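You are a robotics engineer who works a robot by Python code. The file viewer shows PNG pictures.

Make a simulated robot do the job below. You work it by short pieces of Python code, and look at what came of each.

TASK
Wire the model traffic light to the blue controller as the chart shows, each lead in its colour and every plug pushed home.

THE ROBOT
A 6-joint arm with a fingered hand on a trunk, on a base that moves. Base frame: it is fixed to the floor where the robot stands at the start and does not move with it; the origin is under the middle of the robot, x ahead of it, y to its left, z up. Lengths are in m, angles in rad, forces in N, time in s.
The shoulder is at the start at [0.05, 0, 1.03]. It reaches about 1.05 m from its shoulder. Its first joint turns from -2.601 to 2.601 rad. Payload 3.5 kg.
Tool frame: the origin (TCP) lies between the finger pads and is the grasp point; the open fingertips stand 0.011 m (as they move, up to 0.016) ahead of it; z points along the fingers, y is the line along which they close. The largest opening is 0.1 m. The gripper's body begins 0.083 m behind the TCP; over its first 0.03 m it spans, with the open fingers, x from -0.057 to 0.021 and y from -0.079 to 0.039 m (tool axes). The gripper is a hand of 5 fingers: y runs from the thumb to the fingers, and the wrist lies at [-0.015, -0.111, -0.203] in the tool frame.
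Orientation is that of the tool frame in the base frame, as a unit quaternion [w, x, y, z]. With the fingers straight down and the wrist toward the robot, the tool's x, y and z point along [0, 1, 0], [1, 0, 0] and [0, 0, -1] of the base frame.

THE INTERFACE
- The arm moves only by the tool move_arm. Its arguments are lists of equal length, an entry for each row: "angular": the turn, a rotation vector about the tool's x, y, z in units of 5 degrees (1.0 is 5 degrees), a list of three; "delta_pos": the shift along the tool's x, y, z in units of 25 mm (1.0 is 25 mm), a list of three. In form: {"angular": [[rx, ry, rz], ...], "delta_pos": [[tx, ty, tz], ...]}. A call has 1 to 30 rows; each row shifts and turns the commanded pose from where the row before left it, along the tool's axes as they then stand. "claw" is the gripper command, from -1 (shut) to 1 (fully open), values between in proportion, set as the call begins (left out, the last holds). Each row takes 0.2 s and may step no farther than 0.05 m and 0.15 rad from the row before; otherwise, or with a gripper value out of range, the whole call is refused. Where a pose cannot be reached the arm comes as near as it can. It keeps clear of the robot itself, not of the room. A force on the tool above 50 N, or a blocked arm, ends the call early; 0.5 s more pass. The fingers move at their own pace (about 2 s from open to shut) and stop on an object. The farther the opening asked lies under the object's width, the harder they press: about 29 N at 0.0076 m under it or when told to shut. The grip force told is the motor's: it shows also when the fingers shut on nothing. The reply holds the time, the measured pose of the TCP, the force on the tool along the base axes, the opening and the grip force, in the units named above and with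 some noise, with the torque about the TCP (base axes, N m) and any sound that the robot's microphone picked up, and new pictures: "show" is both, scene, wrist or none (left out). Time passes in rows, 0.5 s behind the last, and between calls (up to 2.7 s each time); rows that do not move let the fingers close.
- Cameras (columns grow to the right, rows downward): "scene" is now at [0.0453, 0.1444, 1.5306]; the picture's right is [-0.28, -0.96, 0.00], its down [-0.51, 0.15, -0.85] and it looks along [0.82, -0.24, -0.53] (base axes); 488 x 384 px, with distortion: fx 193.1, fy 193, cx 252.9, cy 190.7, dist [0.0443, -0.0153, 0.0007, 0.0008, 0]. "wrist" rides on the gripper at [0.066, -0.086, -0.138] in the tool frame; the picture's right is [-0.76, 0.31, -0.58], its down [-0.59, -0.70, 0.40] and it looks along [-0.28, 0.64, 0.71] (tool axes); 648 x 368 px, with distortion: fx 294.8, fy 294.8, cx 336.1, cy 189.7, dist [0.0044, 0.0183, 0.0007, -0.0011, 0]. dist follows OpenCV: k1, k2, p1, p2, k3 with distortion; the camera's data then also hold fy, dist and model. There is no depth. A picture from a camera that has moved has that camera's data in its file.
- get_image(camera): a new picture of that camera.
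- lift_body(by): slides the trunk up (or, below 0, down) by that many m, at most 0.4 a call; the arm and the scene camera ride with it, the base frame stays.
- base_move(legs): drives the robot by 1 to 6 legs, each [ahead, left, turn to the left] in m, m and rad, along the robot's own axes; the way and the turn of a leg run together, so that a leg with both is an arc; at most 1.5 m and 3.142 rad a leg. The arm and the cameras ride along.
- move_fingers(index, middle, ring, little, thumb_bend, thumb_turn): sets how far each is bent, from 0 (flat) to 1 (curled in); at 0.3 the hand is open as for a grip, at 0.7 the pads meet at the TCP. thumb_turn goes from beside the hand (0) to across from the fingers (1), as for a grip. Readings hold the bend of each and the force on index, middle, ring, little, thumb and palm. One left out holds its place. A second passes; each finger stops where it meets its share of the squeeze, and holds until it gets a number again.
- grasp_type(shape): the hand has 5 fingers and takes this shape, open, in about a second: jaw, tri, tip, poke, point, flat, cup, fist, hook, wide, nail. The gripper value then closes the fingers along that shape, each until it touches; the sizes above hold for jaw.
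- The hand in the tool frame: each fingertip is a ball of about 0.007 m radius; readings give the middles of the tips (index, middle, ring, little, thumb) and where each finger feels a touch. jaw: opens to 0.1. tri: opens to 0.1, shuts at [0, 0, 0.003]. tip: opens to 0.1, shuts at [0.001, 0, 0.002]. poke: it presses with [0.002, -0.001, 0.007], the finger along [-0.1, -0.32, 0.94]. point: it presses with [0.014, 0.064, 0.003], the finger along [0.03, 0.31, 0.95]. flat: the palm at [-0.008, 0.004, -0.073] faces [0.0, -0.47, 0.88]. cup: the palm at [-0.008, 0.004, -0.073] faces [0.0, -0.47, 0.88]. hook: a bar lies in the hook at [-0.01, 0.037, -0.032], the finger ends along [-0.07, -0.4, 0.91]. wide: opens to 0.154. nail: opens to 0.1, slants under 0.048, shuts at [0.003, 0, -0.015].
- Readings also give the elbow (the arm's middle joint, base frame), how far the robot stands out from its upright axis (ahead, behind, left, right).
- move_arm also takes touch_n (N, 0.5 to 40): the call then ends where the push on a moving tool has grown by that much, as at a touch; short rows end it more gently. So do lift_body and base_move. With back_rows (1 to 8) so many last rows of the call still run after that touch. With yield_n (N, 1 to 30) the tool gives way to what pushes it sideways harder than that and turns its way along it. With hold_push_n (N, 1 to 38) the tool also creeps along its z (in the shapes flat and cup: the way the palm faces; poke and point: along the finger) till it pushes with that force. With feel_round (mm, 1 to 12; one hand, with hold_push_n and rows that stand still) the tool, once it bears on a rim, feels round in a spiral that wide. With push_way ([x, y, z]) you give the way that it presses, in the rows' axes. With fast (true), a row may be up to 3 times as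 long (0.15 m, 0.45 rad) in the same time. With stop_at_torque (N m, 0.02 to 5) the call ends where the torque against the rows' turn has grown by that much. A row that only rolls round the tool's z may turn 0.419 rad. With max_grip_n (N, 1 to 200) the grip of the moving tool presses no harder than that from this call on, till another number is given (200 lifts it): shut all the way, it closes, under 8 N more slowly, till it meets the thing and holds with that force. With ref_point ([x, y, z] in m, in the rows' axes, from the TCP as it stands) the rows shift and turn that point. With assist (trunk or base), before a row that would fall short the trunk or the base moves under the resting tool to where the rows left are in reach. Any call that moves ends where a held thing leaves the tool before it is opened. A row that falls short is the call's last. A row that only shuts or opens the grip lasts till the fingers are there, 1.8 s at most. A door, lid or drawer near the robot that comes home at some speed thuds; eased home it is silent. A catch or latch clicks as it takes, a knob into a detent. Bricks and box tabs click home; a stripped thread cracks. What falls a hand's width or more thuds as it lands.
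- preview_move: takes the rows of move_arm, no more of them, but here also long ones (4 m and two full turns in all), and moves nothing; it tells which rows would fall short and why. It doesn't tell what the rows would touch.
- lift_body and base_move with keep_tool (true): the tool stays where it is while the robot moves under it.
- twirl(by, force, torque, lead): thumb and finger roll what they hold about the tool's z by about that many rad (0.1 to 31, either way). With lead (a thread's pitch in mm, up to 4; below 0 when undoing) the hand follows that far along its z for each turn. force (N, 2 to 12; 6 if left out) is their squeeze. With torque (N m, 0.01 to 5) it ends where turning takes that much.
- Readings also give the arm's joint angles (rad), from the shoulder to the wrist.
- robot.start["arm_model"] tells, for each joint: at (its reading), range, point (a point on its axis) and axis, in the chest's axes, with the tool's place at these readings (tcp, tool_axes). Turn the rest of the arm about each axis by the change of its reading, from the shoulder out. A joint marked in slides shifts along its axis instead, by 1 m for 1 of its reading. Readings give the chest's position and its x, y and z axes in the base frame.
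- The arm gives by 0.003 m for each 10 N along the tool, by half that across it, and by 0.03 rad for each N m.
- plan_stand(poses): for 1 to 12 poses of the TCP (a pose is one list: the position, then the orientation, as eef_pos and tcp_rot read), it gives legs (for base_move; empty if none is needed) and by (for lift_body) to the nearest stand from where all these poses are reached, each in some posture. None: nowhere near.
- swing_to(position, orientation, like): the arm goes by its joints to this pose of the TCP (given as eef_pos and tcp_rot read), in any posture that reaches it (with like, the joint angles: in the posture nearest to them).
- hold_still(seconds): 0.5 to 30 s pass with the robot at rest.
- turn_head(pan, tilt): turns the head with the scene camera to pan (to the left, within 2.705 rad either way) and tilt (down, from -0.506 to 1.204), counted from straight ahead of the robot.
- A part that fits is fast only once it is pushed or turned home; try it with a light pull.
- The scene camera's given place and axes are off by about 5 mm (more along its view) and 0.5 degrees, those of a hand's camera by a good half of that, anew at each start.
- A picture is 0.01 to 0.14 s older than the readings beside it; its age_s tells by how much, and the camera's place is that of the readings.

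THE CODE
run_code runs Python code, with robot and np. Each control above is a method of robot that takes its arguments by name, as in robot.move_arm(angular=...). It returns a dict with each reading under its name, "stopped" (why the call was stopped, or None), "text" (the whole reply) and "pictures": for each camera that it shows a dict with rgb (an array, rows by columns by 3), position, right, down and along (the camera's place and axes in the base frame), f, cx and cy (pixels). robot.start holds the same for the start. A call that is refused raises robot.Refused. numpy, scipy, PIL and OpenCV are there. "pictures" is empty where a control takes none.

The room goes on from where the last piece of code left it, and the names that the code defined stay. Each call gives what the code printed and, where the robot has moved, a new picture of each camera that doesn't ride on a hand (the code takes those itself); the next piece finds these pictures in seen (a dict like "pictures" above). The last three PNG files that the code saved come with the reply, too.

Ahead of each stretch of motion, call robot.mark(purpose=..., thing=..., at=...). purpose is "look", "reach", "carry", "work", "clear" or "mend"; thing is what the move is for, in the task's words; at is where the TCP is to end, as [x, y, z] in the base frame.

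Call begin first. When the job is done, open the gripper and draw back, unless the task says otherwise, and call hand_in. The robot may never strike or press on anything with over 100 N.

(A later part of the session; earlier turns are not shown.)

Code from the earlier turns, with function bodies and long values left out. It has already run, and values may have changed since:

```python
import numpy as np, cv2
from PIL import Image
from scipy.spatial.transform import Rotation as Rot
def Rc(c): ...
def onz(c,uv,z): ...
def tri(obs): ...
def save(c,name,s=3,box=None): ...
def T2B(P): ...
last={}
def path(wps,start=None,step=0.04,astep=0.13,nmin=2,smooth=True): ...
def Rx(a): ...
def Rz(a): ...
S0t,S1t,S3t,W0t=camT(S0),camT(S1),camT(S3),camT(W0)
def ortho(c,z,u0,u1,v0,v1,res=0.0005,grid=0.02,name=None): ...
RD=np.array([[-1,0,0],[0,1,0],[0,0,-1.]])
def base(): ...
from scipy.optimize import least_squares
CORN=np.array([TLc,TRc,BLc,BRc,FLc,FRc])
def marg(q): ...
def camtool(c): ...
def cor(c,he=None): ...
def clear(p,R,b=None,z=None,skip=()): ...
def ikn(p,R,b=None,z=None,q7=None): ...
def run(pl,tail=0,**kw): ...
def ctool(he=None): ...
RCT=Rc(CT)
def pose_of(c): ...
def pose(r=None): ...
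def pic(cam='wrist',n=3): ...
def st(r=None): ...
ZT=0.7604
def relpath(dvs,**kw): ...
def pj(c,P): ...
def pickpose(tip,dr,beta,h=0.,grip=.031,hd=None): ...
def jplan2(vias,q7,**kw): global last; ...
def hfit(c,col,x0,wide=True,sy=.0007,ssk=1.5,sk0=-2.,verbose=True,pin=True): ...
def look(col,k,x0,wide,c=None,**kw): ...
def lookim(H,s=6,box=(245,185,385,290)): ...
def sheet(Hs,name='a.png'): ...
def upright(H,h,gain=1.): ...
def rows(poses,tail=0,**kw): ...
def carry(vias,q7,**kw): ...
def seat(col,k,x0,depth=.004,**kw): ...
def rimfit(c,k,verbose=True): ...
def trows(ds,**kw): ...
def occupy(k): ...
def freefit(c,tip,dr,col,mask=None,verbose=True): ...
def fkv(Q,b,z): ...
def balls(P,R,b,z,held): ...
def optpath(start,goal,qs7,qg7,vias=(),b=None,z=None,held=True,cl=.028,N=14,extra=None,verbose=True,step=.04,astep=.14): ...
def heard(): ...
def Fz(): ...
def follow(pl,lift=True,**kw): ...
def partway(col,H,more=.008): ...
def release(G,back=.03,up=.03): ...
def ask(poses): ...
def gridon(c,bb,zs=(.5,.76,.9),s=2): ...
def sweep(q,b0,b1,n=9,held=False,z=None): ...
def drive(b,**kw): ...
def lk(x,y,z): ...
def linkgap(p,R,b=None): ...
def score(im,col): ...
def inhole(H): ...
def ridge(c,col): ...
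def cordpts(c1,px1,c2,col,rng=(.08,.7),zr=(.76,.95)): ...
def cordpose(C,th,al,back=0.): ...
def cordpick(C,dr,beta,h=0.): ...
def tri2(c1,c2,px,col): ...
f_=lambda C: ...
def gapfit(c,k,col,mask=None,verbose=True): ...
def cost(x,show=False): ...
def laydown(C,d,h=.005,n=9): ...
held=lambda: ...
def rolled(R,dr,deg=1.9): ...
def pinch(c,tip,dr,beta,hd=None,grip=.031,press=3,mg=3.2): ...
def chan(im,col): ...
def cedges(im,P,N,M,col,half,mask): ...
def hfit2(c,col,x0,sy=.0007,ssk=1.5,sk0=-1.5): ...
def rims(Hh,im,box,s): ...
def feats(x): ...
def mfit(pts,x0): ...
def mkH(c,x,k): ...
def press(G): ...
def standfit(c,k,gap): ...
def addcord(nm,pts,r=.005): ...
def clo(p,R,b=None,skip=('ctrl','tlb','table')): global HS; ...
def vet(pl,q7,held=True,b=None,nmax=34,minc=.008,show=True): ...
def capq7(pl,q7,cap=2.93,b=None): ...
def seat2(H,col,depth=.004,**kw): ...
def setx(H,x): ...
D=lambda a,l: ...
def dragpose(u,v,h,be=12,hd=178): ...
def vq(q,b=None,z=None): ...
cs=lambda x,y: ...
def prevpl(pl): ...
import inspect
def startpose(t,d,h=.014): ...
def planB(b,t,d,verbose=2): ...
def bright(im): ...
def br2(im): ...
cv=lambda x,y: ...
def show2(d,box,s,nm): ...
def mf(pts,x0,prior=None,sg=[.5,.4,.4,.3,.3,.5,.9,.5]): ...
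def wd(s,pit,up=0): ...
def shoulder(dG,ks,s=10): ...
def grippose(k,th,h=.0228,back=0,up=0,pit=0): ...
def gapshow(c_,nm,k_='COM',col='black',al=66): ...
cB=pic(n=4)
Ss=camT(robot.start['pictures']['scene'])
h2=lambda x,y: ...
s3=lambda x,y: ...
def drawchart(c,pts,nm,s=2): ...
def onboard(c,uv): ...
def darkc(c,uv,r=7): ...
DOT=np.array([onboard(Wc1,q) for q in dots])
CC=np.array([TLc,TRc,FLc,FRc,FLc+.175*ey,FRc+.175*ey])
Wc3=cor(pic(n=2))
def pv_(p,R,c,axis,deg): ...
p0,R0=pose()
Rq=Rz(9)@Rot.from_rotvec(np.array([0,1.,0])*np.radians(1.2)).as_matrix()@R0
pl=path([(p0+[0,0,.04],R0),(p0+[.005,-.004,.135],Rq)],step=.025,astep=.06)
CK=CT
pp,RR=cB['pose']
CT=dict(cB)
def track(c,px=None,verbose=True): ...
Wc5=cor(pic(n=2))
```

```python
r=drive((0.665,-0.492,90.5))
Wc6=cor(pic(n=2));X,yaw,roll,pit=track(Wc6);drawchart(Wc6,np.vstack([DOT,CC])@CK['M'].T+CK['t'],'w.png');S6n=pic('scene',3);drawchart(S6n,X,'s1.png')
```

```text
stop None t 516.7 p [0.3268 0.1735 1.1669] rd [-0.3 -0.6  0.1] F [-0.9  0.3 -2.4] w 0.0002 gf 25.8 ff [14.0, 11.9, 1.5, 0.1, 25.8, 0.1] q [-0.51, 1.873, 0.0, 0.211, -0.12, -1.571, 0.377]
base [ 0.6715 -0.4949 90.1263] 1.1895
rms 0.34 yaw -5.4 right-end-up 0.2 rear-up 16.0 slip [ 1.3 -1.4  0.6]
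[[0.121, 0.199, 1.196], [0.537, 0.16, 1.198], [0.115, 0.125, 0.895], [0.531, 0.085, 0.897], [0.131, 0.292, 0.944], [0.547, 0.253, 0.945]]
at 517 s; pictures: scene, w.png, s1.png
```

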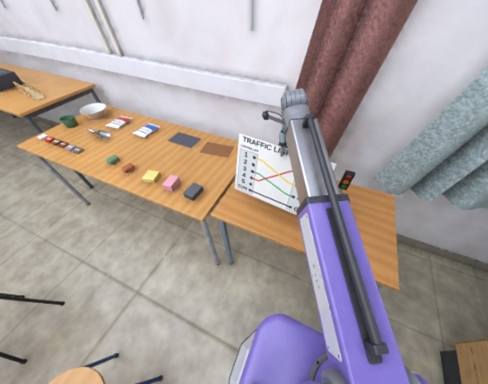

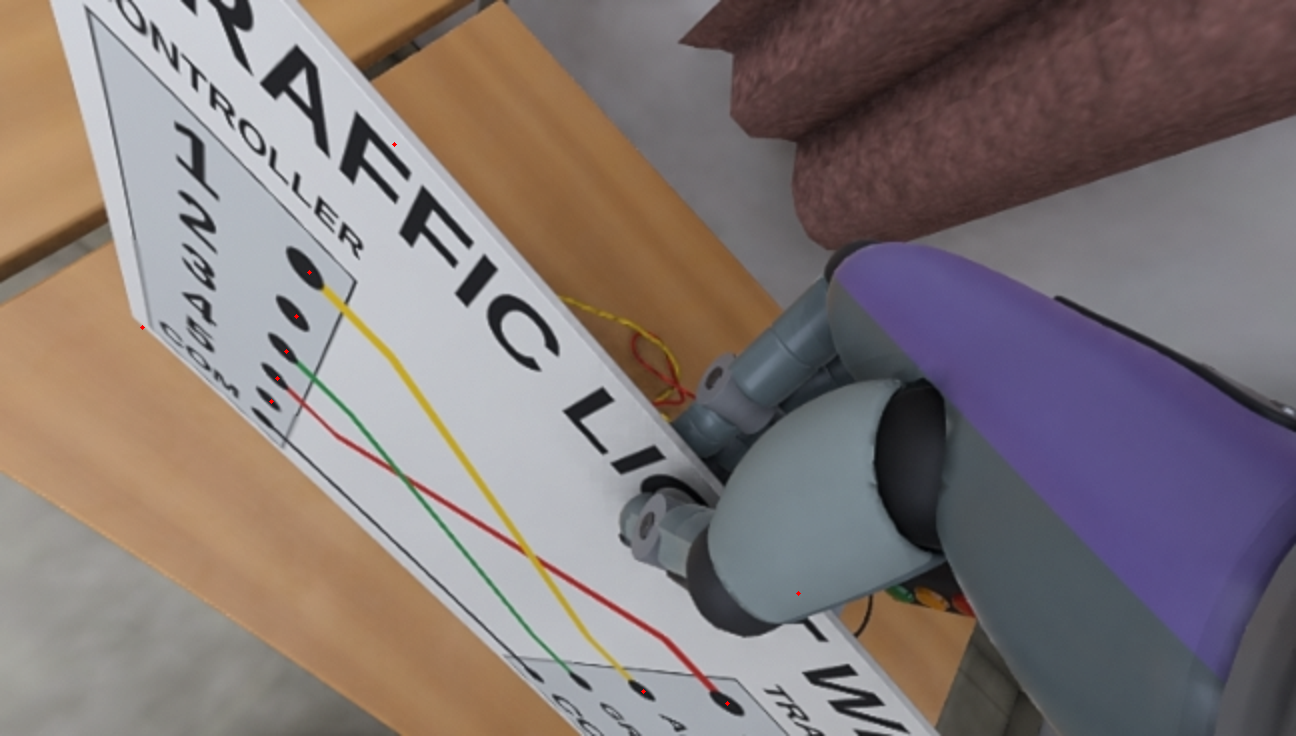

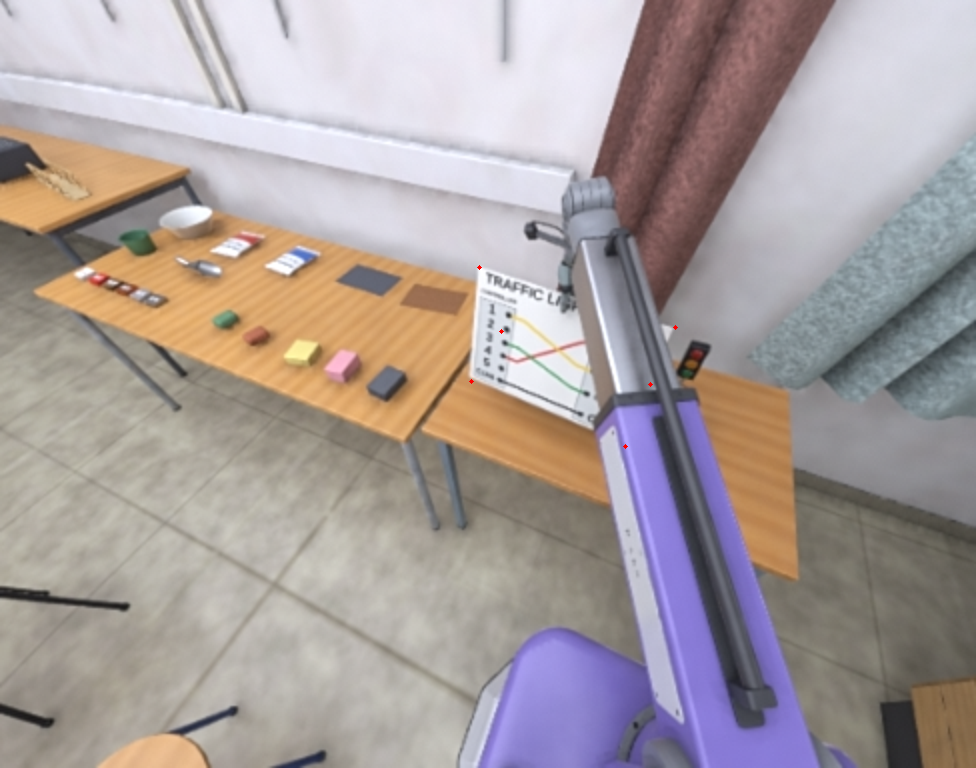

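```python
def chartmove(X,yaw,roll,mid,yaw_t):
    """hand pose that puts the middle of the chart's front edge at mid, level and with this yaw"""
    p,R=CK['p'],CK['R'];Q=Rz(yaw_t)@Rot.from_rotvec(np.array([0,1.,0])*np.radians(roll)).as_matrix()@Rz(-yaw);m=(X[2]+X[3])/2
    return np.array(mid)+Q@(p-m),Q@R
pL,RL=chartmove(X,yaw,roll,[.365,-.001,ZT+.02],-1)
p0,R0=pose();w1=pL+[-.004,.012,0];w1[2]=p0[2]-.025
pl=path([(w1,RL),(pL,RL)],step=.024,astep=.05)
for p,R in zip(*pl):
    Y=(X-p0)@(R@R0.T).T+p;q=ikn(p,R,base(),None,.4);print(p.round(3),'rear',Y[4:].round(3).tolist(),round(marg(q),2));assert marg(q)>.05
r=run(pl,tail=2);st();Wc7=cor(pic(n=2));X,yaw,roll,pit=track(Wc7)
drawchart(Wc7,np.vstack([np.vstack([DOT,CC])@CK['M'].T+CK['t'],[[u_,0,ZT] for u_ in np.arange(0,.6,.02)]]),'w.png');S6n=pic('scene',3);drawchart(S6n,X,'s1.png')
```

```text
[0.327 0.173 1.167] rear [[0.131, 0.292, 0.944], [0.547, 0.253, 0.945]] 0.44
[0.33  0.164 1.164] rear [[0.133, 0.281, 0.941], [0.55, 0.244, 0.943]] 0.44
[0.337 0.144 1.159] rear [[0.138, 0.258, 0.936], [0.555, 0.228, 0.937]] 0.44
[0.344 0.124 1.154] rear [[0.143, 0.235, 0.931], [0.561, 0.212, 0.932]] 0.44
[0.351 0.104 1.148] rear [[0.148, 0.212, 0.926], [0.566, 0.196, 0.926]] 0.44
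[0.359 0.085 1.143] rear [[0.154, 0.189, 0.921], [0.572, 0.18, 0.921]] 0.44
[0.361 0.078 1.126] rear [[0.156, 0.181, 0.904], [0.574, 0.173, 0.904]] 0.46
[0.362 0.075 1.105] rear [[0.157, 0.178, 0.882], [0.575, 0.171, 0.882]] 0.49
[0.363 0.072 1.083] rear [[0.158, 0.175, 0.861], [0.575, 0.168, 0.861]] 0.46
[0.364 0.069 1.062] rear [[0.158, 0.172, 0.839], [0.576, 0.165, 0.839]] 0.42
[0.364 0.068 1.051] rear [[0.159, 0.171, 0.829], [0.577, 0.164, 0.829]] 0.4
stop None t 519.1 p [0.3633 0.0674 1.0525] rd [ 1.  -1.  -0.6] F [-0.1  0.1 -3. ] w 0.0002 gf 25.6 ff [15.8, 6.0, 2.9, 0.0, 24.0, 0.0] q [-0.536, 1.733, 0.0, 0.077, -0.103, -1.424, 0.342]
rms 0.17 yaw -0.3 right-end-up 0.9 rear-up 16.4 slip [-0.1 -1.1  1.9]
[[0.154, 0.075, 1.08], [0.572, 0.072, 1.087], [0.159, 0.002, 0.779], [0.576, -0.001, 0.786], [0.159, 0.169, 0.829], [0.577, 0.167, 0.835]]
at 519 s; pictures: scene, w.png, s1.png
```

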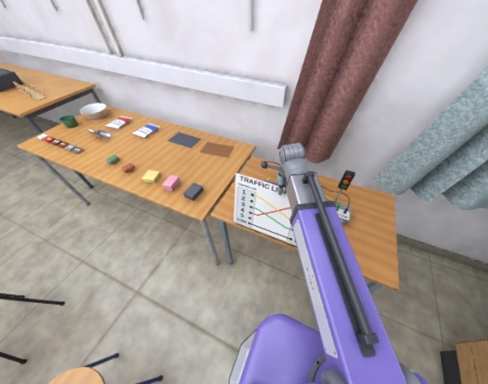

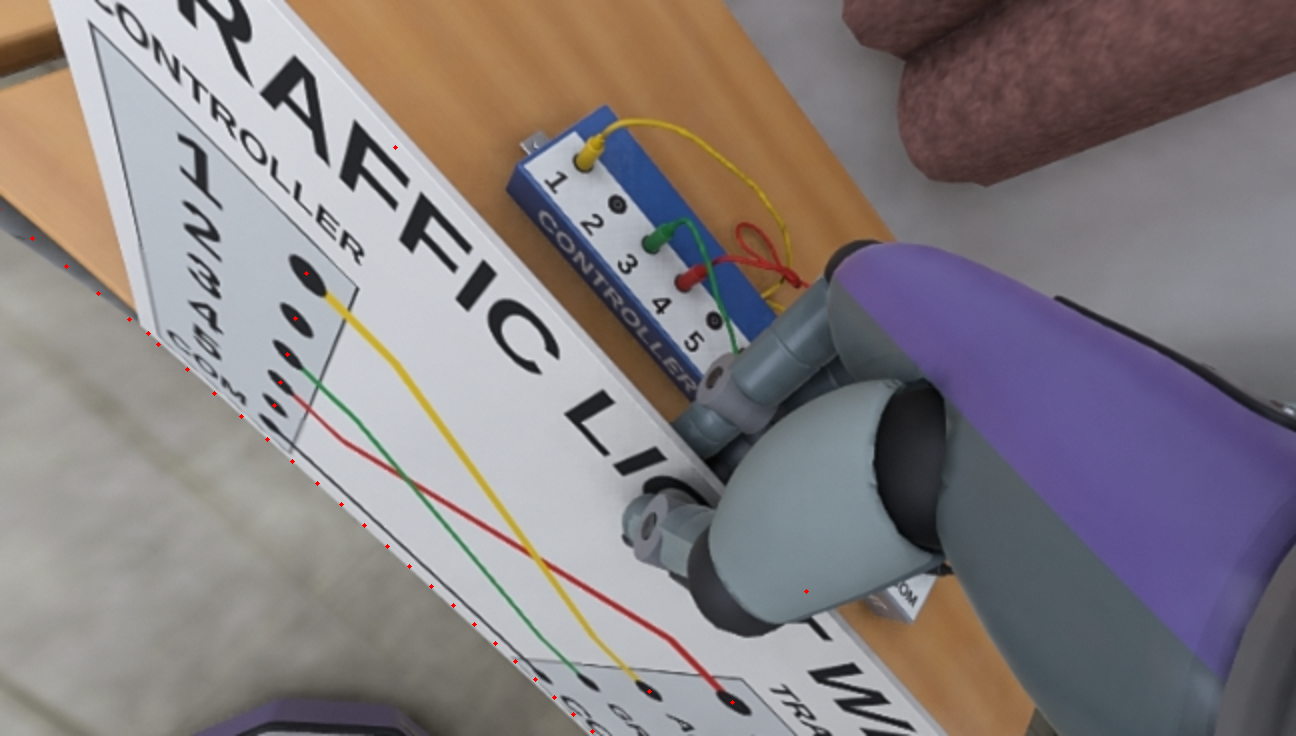

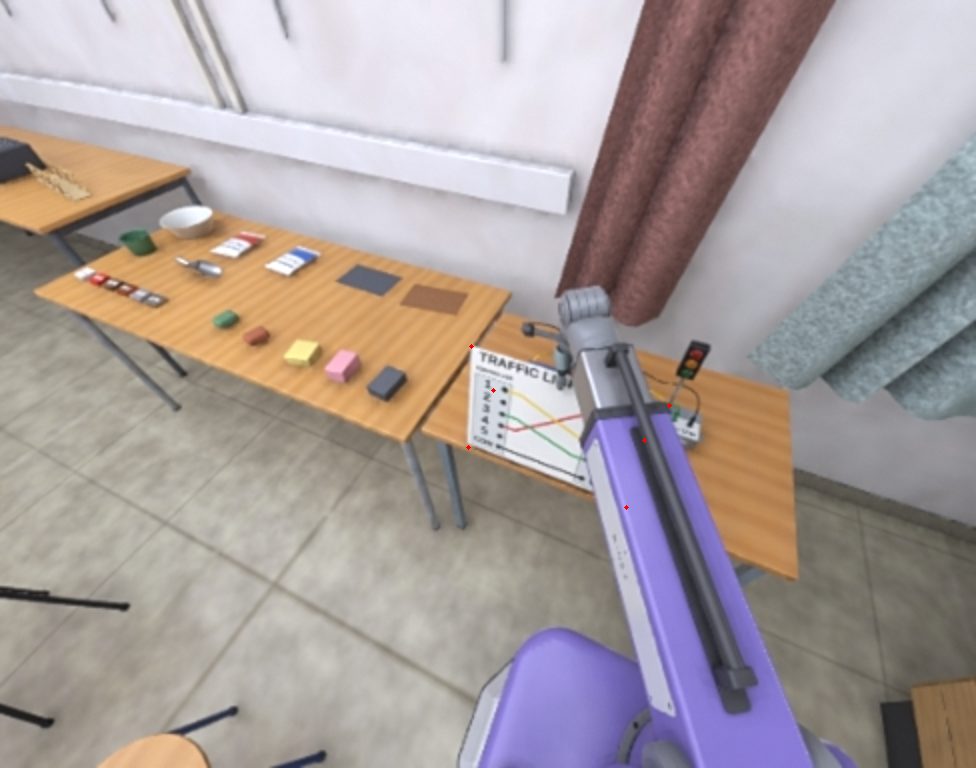

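```python
p0,R0=pose();p1,R1=chartmove(X,yaw,roll,[.366,-.003,ZT-.0025],-.8);p1=p1+p0-CK['p']
axs=Rz(-.8)@np.array([1.,0,0]);cP_=np.array([.366,.008,ZT])
L=[(p0,R0),(p0+(p1-p0)*.35,R0),(p0+(p1-p0)*.8,R1),(p1,R1)]+[pv_(p1,R1,cP_,axs,-a_) for a_ in(1.5,4.5,7.8,11,13.5,15.3,16.2)]
print([l[0].round(3).tolist() for l in L])
r=rows(L,tail=2);st();Wc8=cor(pic(n=2));X,yaw,roll,pit=track(Wc8)
drawchart(Wc8,np.vstack([DOT,CC])@CK['M'].T+CK['t'],'w.png')
```

```text
[[0.363, 0.067, 1.052], [0.364, 0.066, 1.044], [0.366, 0.065, 1.033], [0.367, 0.064, 1.028], [0.367, 0.071, 1.026], [0.367, 0.085, 1.022], [0.367, 0.1, 1.018], [0.367, 0.114, 1.012], [0.368, 0.125, 1.007], [0.368, 0.132, 1.003], [0.368, 0.136, 1.001]]
stop None t 521.6 p [0.3668 0.1351 1.0026] rd [1.  0.6 0. ] F [-0.5 -1.6  5. ] w 0.0002 gf 25.8 ff [14.2, 5.4, 3.4, 0.1, 27.0, 0.1] q [-0.422, 1.634, 0.0, 0.183, 0.059, -1.56, 0.251]
rms 2.46 yaw -0.5 right-end-up 0.4 rear-up -0.5 slip [-0.8 -1.1  3.2]
[[0.157, 0.151, 1.03], [0.576, 0.148, 1.033], [0.158, -0.006, 0.763], [0.576, -0.009, 0.766], [0.159, 0.169, 0.762], [0.577, 0.166, 0.765]]
at 522 s; pictures: scene, w.png
```

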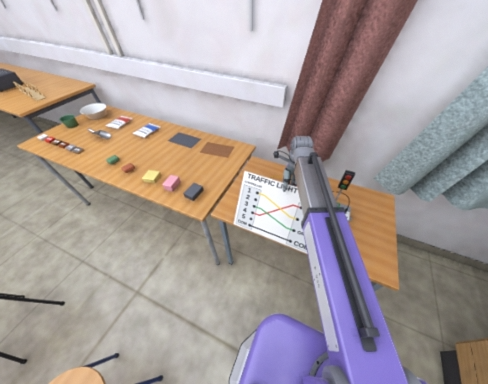

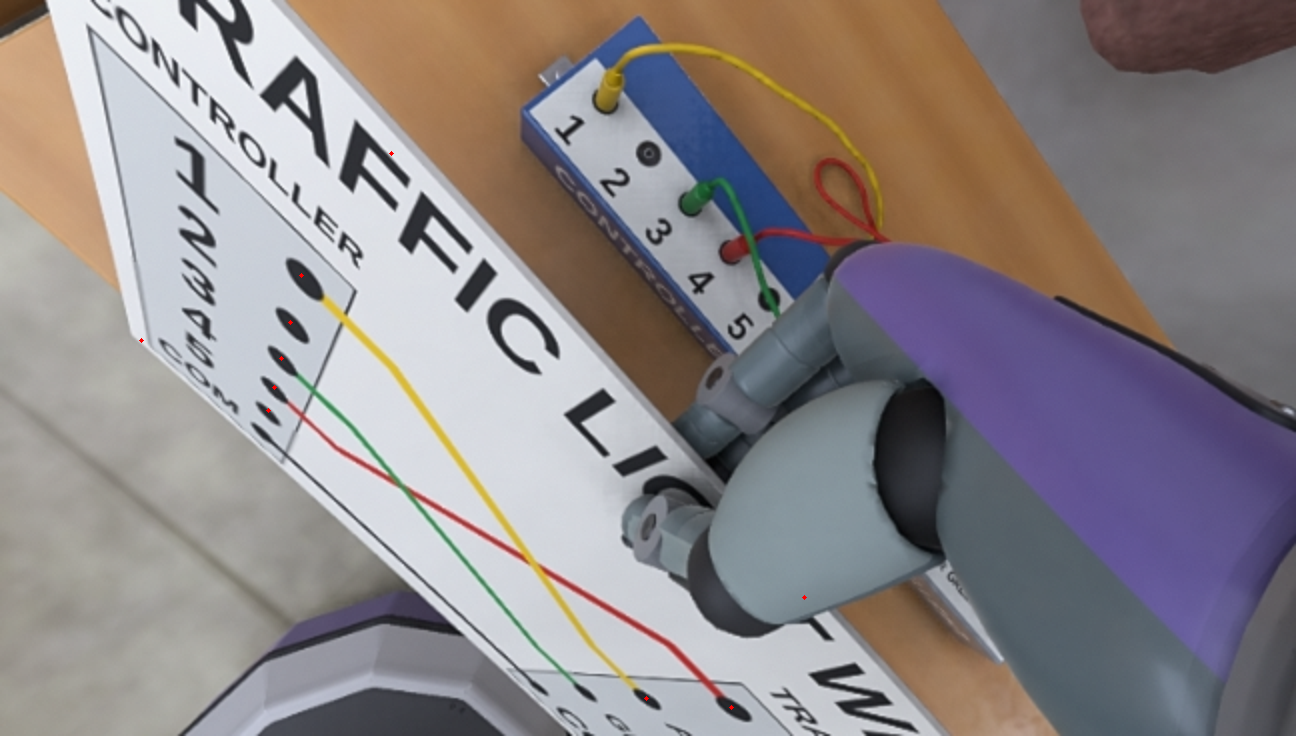

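```python
p0,R0=pose();r=relpath([[0,.0005,.0012],[0,.001,.0012],[0,0,0],[0,0,0]]);st();print(pose()[0]-p0)
```

```text
stop None t 522.5 p [0.3681 0.1378 1.0039] rd [-0.6 -1.3 -1.1] F [-0.3 -1.2  0.9] w 0.0002 gf 26.5 ff [15.2, 4.8, 3.8, 0.1, 25.3, 0.0] q [-0.422, 1.635, 0.0, 0.185, 0.059, -1.56, 0.251]
[0.0013 0.0027 0.0014]
at 523 s; pictures: scene
```

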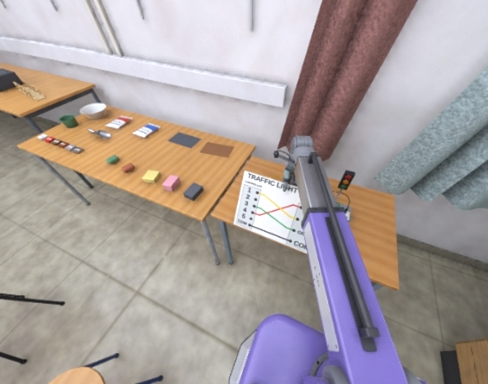

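```python
r=relpath([[0,.001,.0016],[0,.004,0],[0,.007,0],[0,.008,0],[0,.007,0],[0,.004,0],[0,0,0],[0,0,0]],touch_n=6);st()
Wc9=cor(pic(n=2));X,yaw,roll,pit=track(Wc9)
drawchart(Wc9,np.vstack([DOT,CC])@CK['M'].T+CK['t'],'w.png')
```

```text
stop None t 524.5 p [0.3693 0.1689 1.0044] rd [-0.4 -0.1 -1.6] F [ 0.  -0.  -2.3] w 0.0002 gf 26.1 ff [16.8, 4.7, 3.1, 0.0, 23.7, 0.0] q [-0.403, 1.634, 0.0, 0.213, 0.059, -1.56, 0.234]
rms 2.11 yaw -0.9 right-end-up 0.8 rear-up 0.2 slip [-0.3 -0.1  1.5]
[[0.16, 0.187, 1.029], [0.578, 0.181, 1.035], [0.162, 0.033, 0.76], [0.58, 0.027, 0.766], [0.164, 0.208, 0.761], [0.582, 0.202, 0.767]]
at 525 s; pictures: scene, w.png
```

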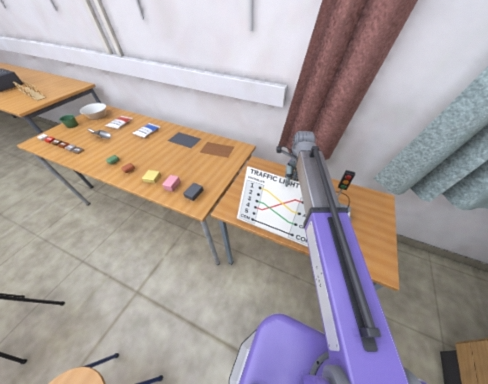

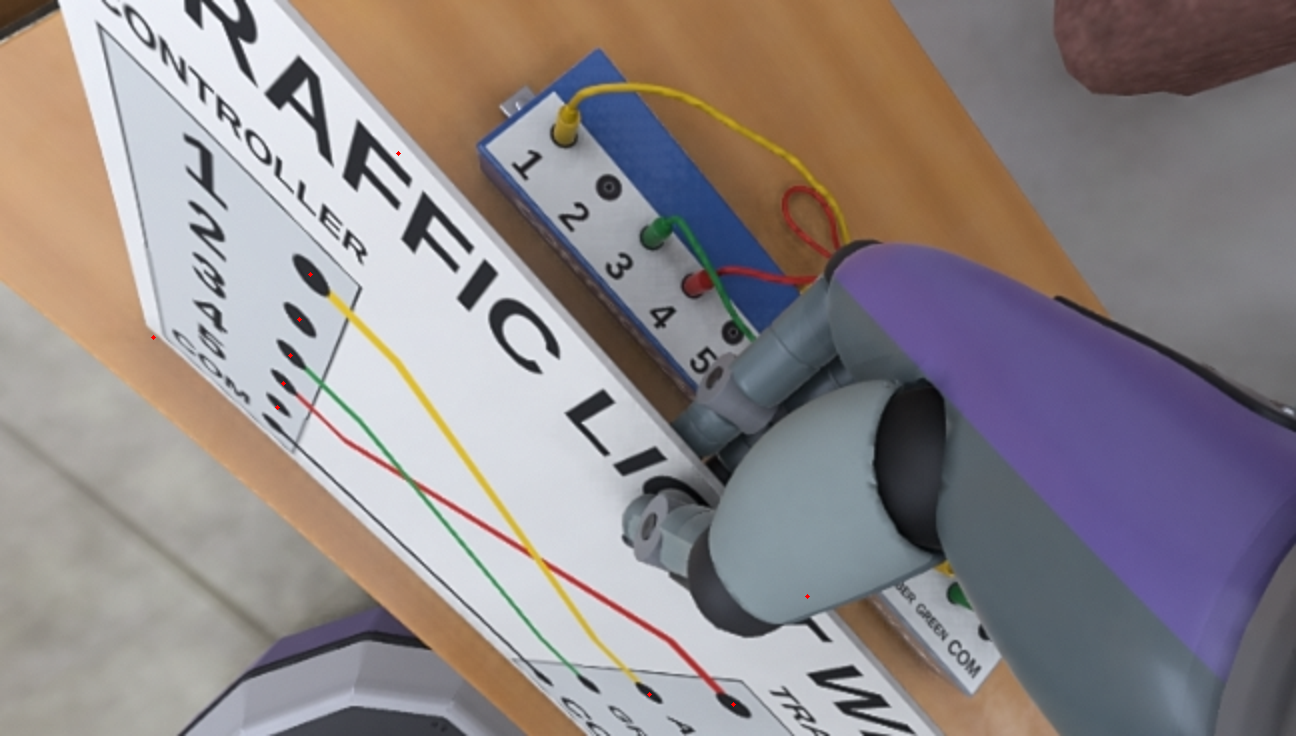

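```python
def darkc(c,uv,r=9):
    g_=cv2.GaussianBlur(c['rgb'].astype(float).max(2),(0,0),.6);x0,y0=np.round(uv).astype(int);ys,xs=slice(max(y0-r-4,0),y0+r+5),slice(max(x0-r-5,0),x0+r+6);P=g_[ys,xs];m=(P<P.min()+.4*(np.percentile(P,80)-P.min())).astype(np.uint8)
    n,lab,stt,cen=cv2.connectedComponentsWithStats(m);cen=cen[1:]+[xs.start,ys.start];cen=cen[stt[1:,4]>=6];return cen[np.linalg.norm(cen-uv,axis=1).argmin()]
r=relpath([[0,0,-.001],[0,0,-.001],[0,0,0],[0,0,0]]);st()
Wc10=cor(pic(n=3))
print('before slide');track(Wc8,[h2(*q) for q in[(304,277),(292,325),(283,360),(275,389),(268,412),(734,708),(647,698)]])
print('after slide');track(Wc9,[h2(*q) for q in[(311,274),(300,320),(291,355),(284,383),(278,405),(734,704),(648,693)]])
print('now');X,yaw,roll,pit=track(Wc10);drawchart(Wc10,np.vstack([DOT,CC])@CK['M'].T+CK['t'],'w.png')
```

```text
stop None t 525.4 p [0.3682 0.169  1.0028] rd [-0.2 -0.6  0.6] F [-0.1  1.2 -0.1] w 0.0002 gf 25.4 ff [16.9, 4.9, 3.4, 0.0, 24.0, 0.0] q [-0.4, 1.632, 0.0, 0.215, 0.066, -1.567, 0.232]
before slide
rms 0.1 yaw -0.5 right-end-up 0.1 rear-up -0.9 slip [ 0.9 -0.7  2.1]
[[0.159, 0.152, 1.03], [0.577, 0.148, 1.031], [0.158, -0.007, 0.764], [0.576, -0.011, 0.765], [0.16, 0.168, 0.761], [0.578, 0.164, 0.762]]
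after slide
rms 0.12 yaw -1.0 right-end-up 0.2 rear-up 0.7 slip [ 1.3 -0.7  1.8]
[[0.162, 0.187, 1.032], [0.58, 0.179, 1.033], [0.16, 0.035, 0.762], [0.578, 0.028, 0.763], [0.164, 0.21, 0.764], [0.581, 0.202, 0.765]]
now
rms 0.16 yaw -1.0 right-end-up 0.1 rear-up 0.2 slip [ 1.2 -0.8  1.7]
[[0.161, 0.187, 1.03], [0.579, 0.18, 1.031], [0.159, 0.033, 0.762], [0.577, 0.026, 0.762], [0.162, 0.208, 0.762], [0.58, 0.201, 0.763]]
at 525 s; pictures: scene, w.png
```

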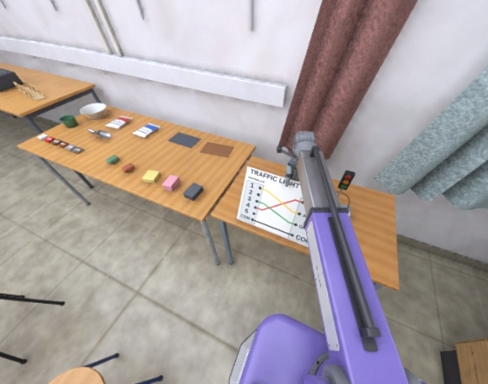

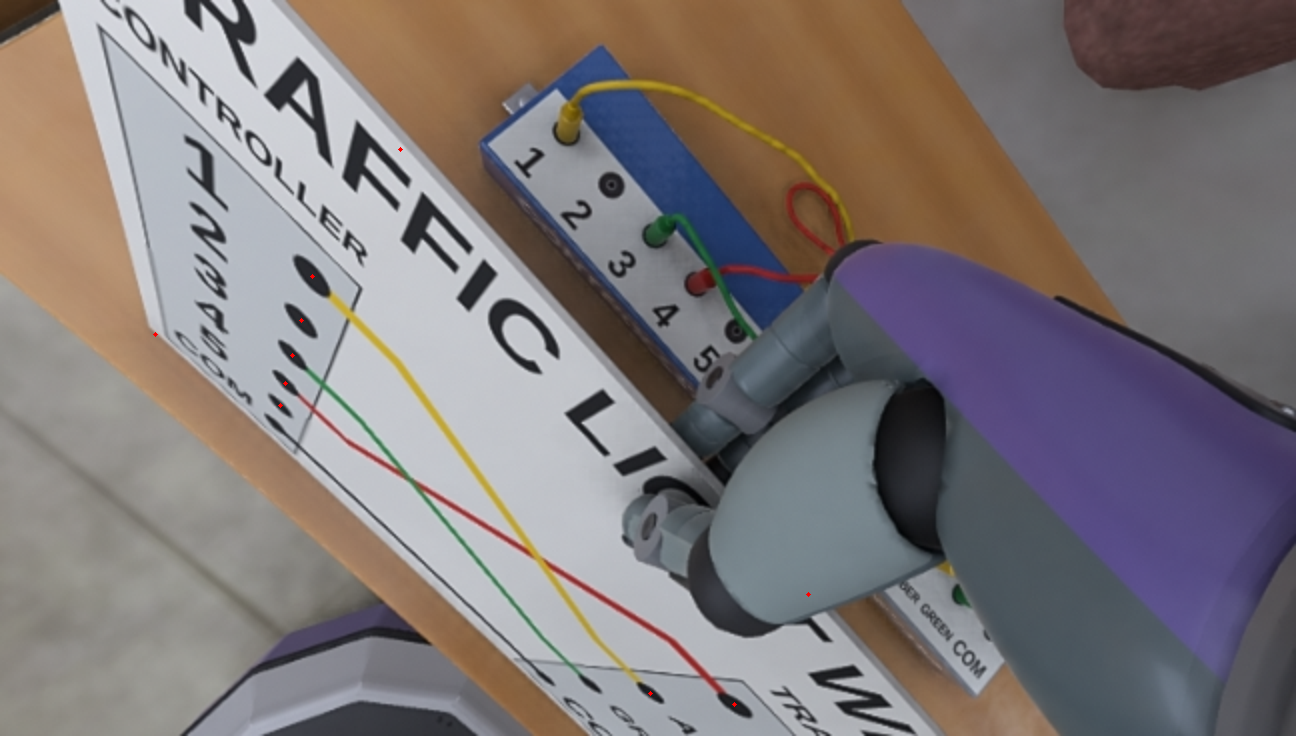

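```python
p0,R0=pose();pE=np.array([.55,.205,1.16]);RE=Rz(0)@RD@Rx(26)
robot.mark(purpose='clear',thing='wiring chart',at=T2B(pE).tolist())
pl=path([(p0-R0[:,2]*.075,R0),(p0-R0[:,2]*.1+[.05,-.01,.025],RE),(pE,RE)],step=.03,astep=.08)
P_=np.vstack([p0,p0,p0,pl[0]]);R_=np.concatenate([[R0,R0,R0],pl[1]])
for p,R in zip(P_,R_): q=ikn(p,R,base(),None,.2);assert marg(q)>.03,q
r=run((P_,R_),claw=.2,tail=1);st()
We_=cor(pic(n=4));save(We_,'w.png',2);S7n=pic('scene',4);save(S7n,'s1.png',2)
```

```text
stop None t 530.5 p [0.5491 0.2024 1.1615] rd [ 0.7  0.  -0.3] F [-0.6 -0.2  0.7] w 0.0612 gf 0.0 ff [0.0, 0.0, 0.1, 0.0, 0.0, 0.0] q [-0.164, 1.876, 0.0, 0.192, -0.035, -1.682, 0.159]
at 531 s; pictures: scene, w.png, s1.png
```

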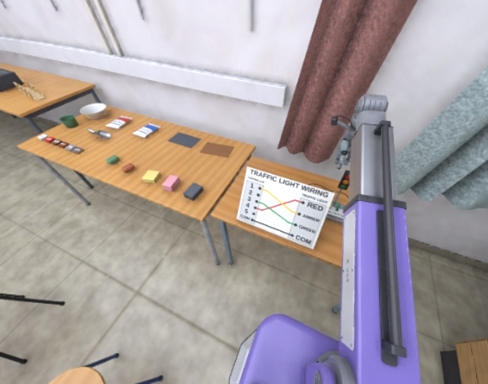

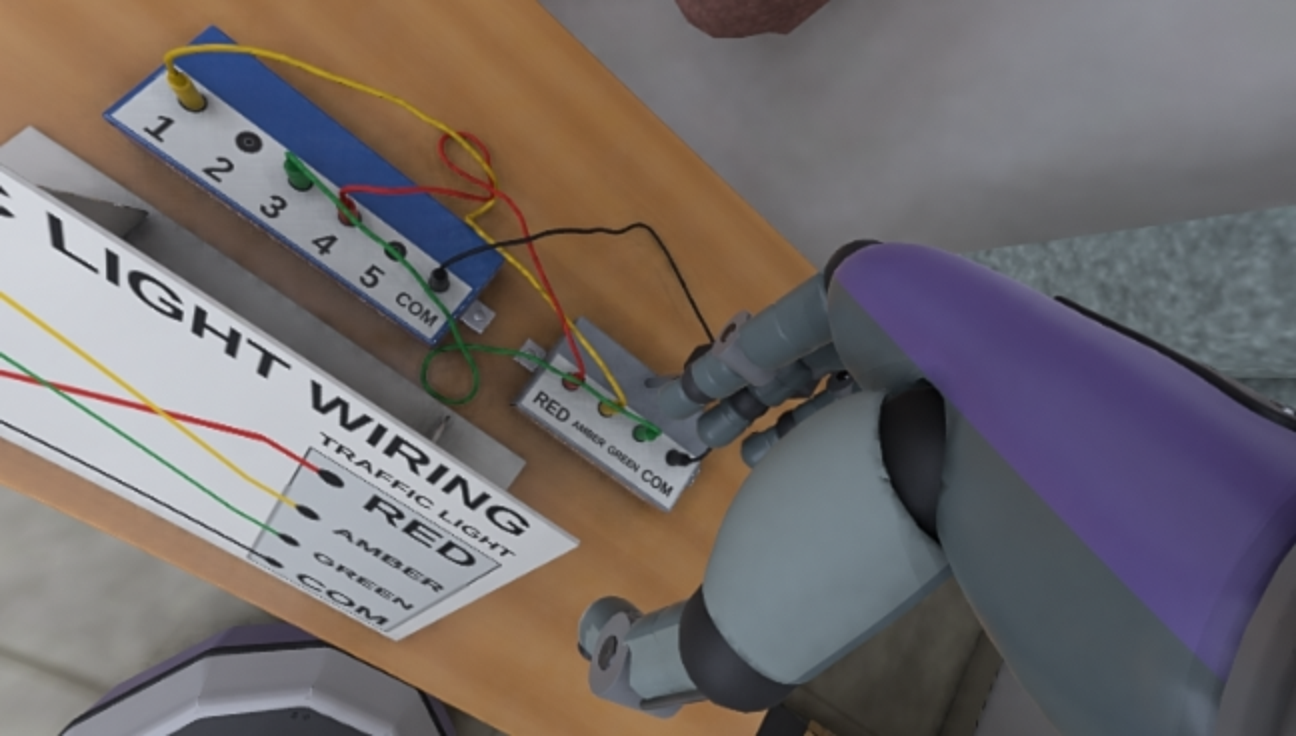

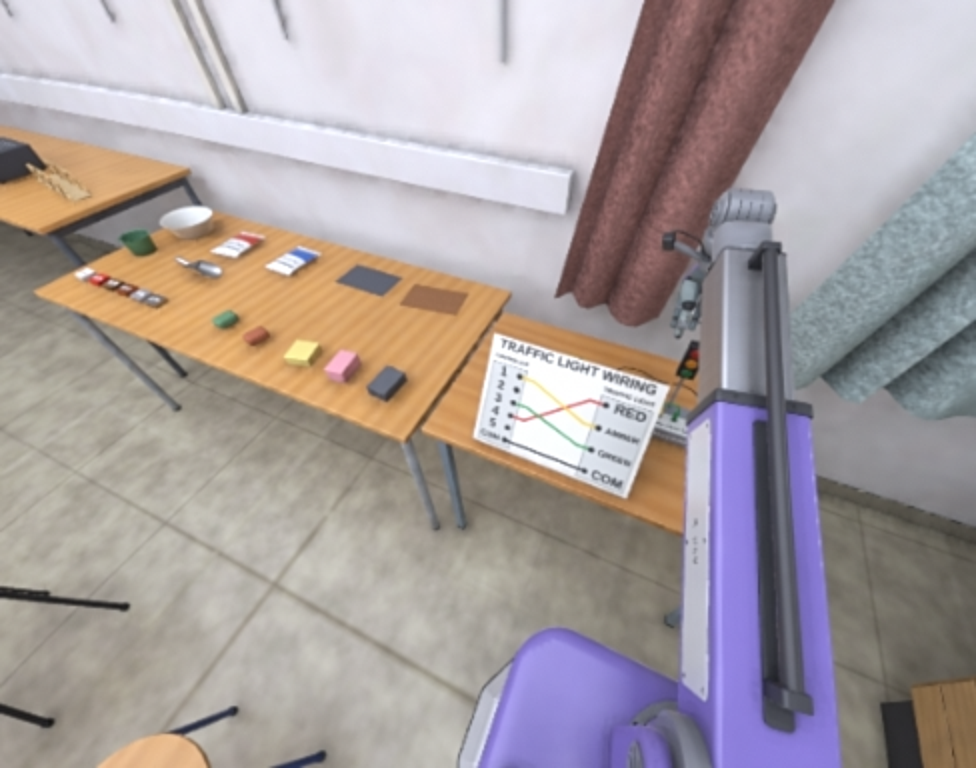

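```python
print('chart TR now',tri([(We_,h2(579,543)),(S7n,h2(669,386))]),'orig',CORN[1])
print('front corners now',onz(S7n,h2(473,439),ZT+.005),onz(S7n,h2(628,497),ZT+.005))
print('foot rear corners',onz(We_,h2(31,125),ZT+.004),onz(We_,h2(527,463),ZT+.004))
Image.fromarray(np.vstack([ortho(c_,ZT+.015,-1.0,.1,-.08,.62,res=.0013,grid=.05) for c_ in(Ss,S7n)])).save('o.png')
save(We_,'w.png',4,(40,0,370,270));print(clear(*pose())[:3],last['gripper_width'])
```

```text
chart TR now (array([0.5758, 0.1745, 1.0336]), [0.0005, 0.0005]) orig [0.5815 0.1823 1.0345]
front corners now [0.1561 0.0374 0.7654] [0.5782 0.0376 0.7654]
foot rear corners [0.1608 0.2101 0.7644] [0.5807 0.1992 0.7644]
[(0.138, 'head', 'ring'), (0.228, 'pole', 'idx'), (0.28, 'rR_1', 'idx')] 0.0612
at 531 s; pictures: o.png, w.png
```

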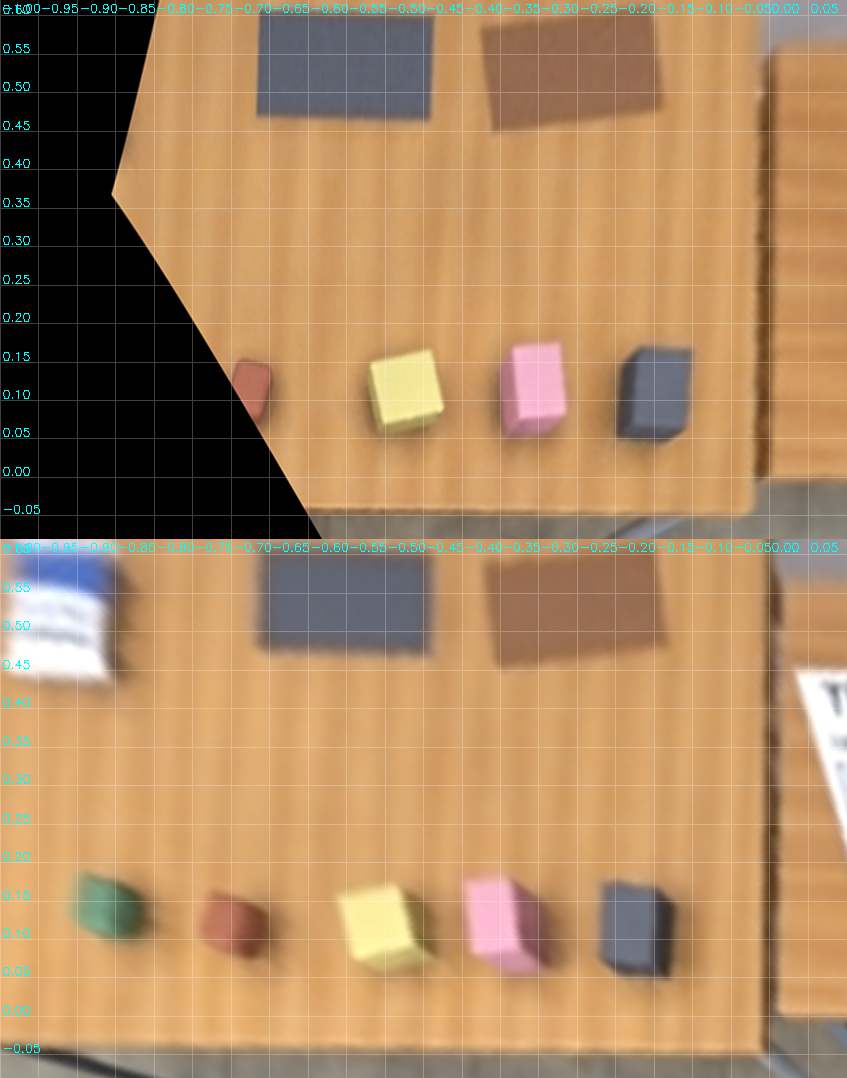

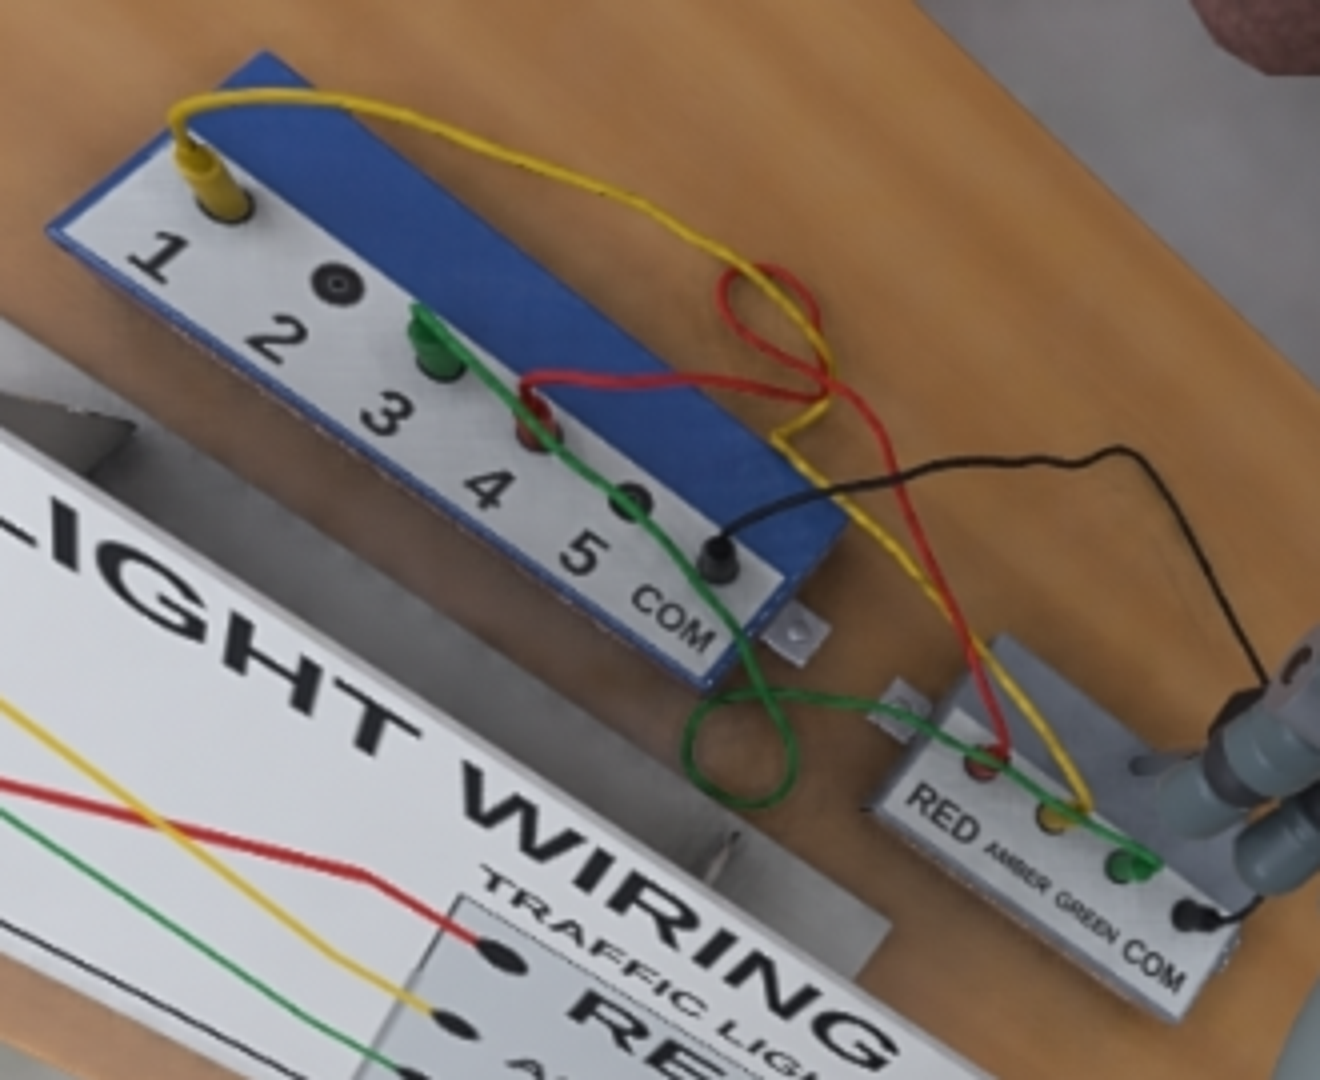

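Request:
hand_in()

```text
Handed in.
```

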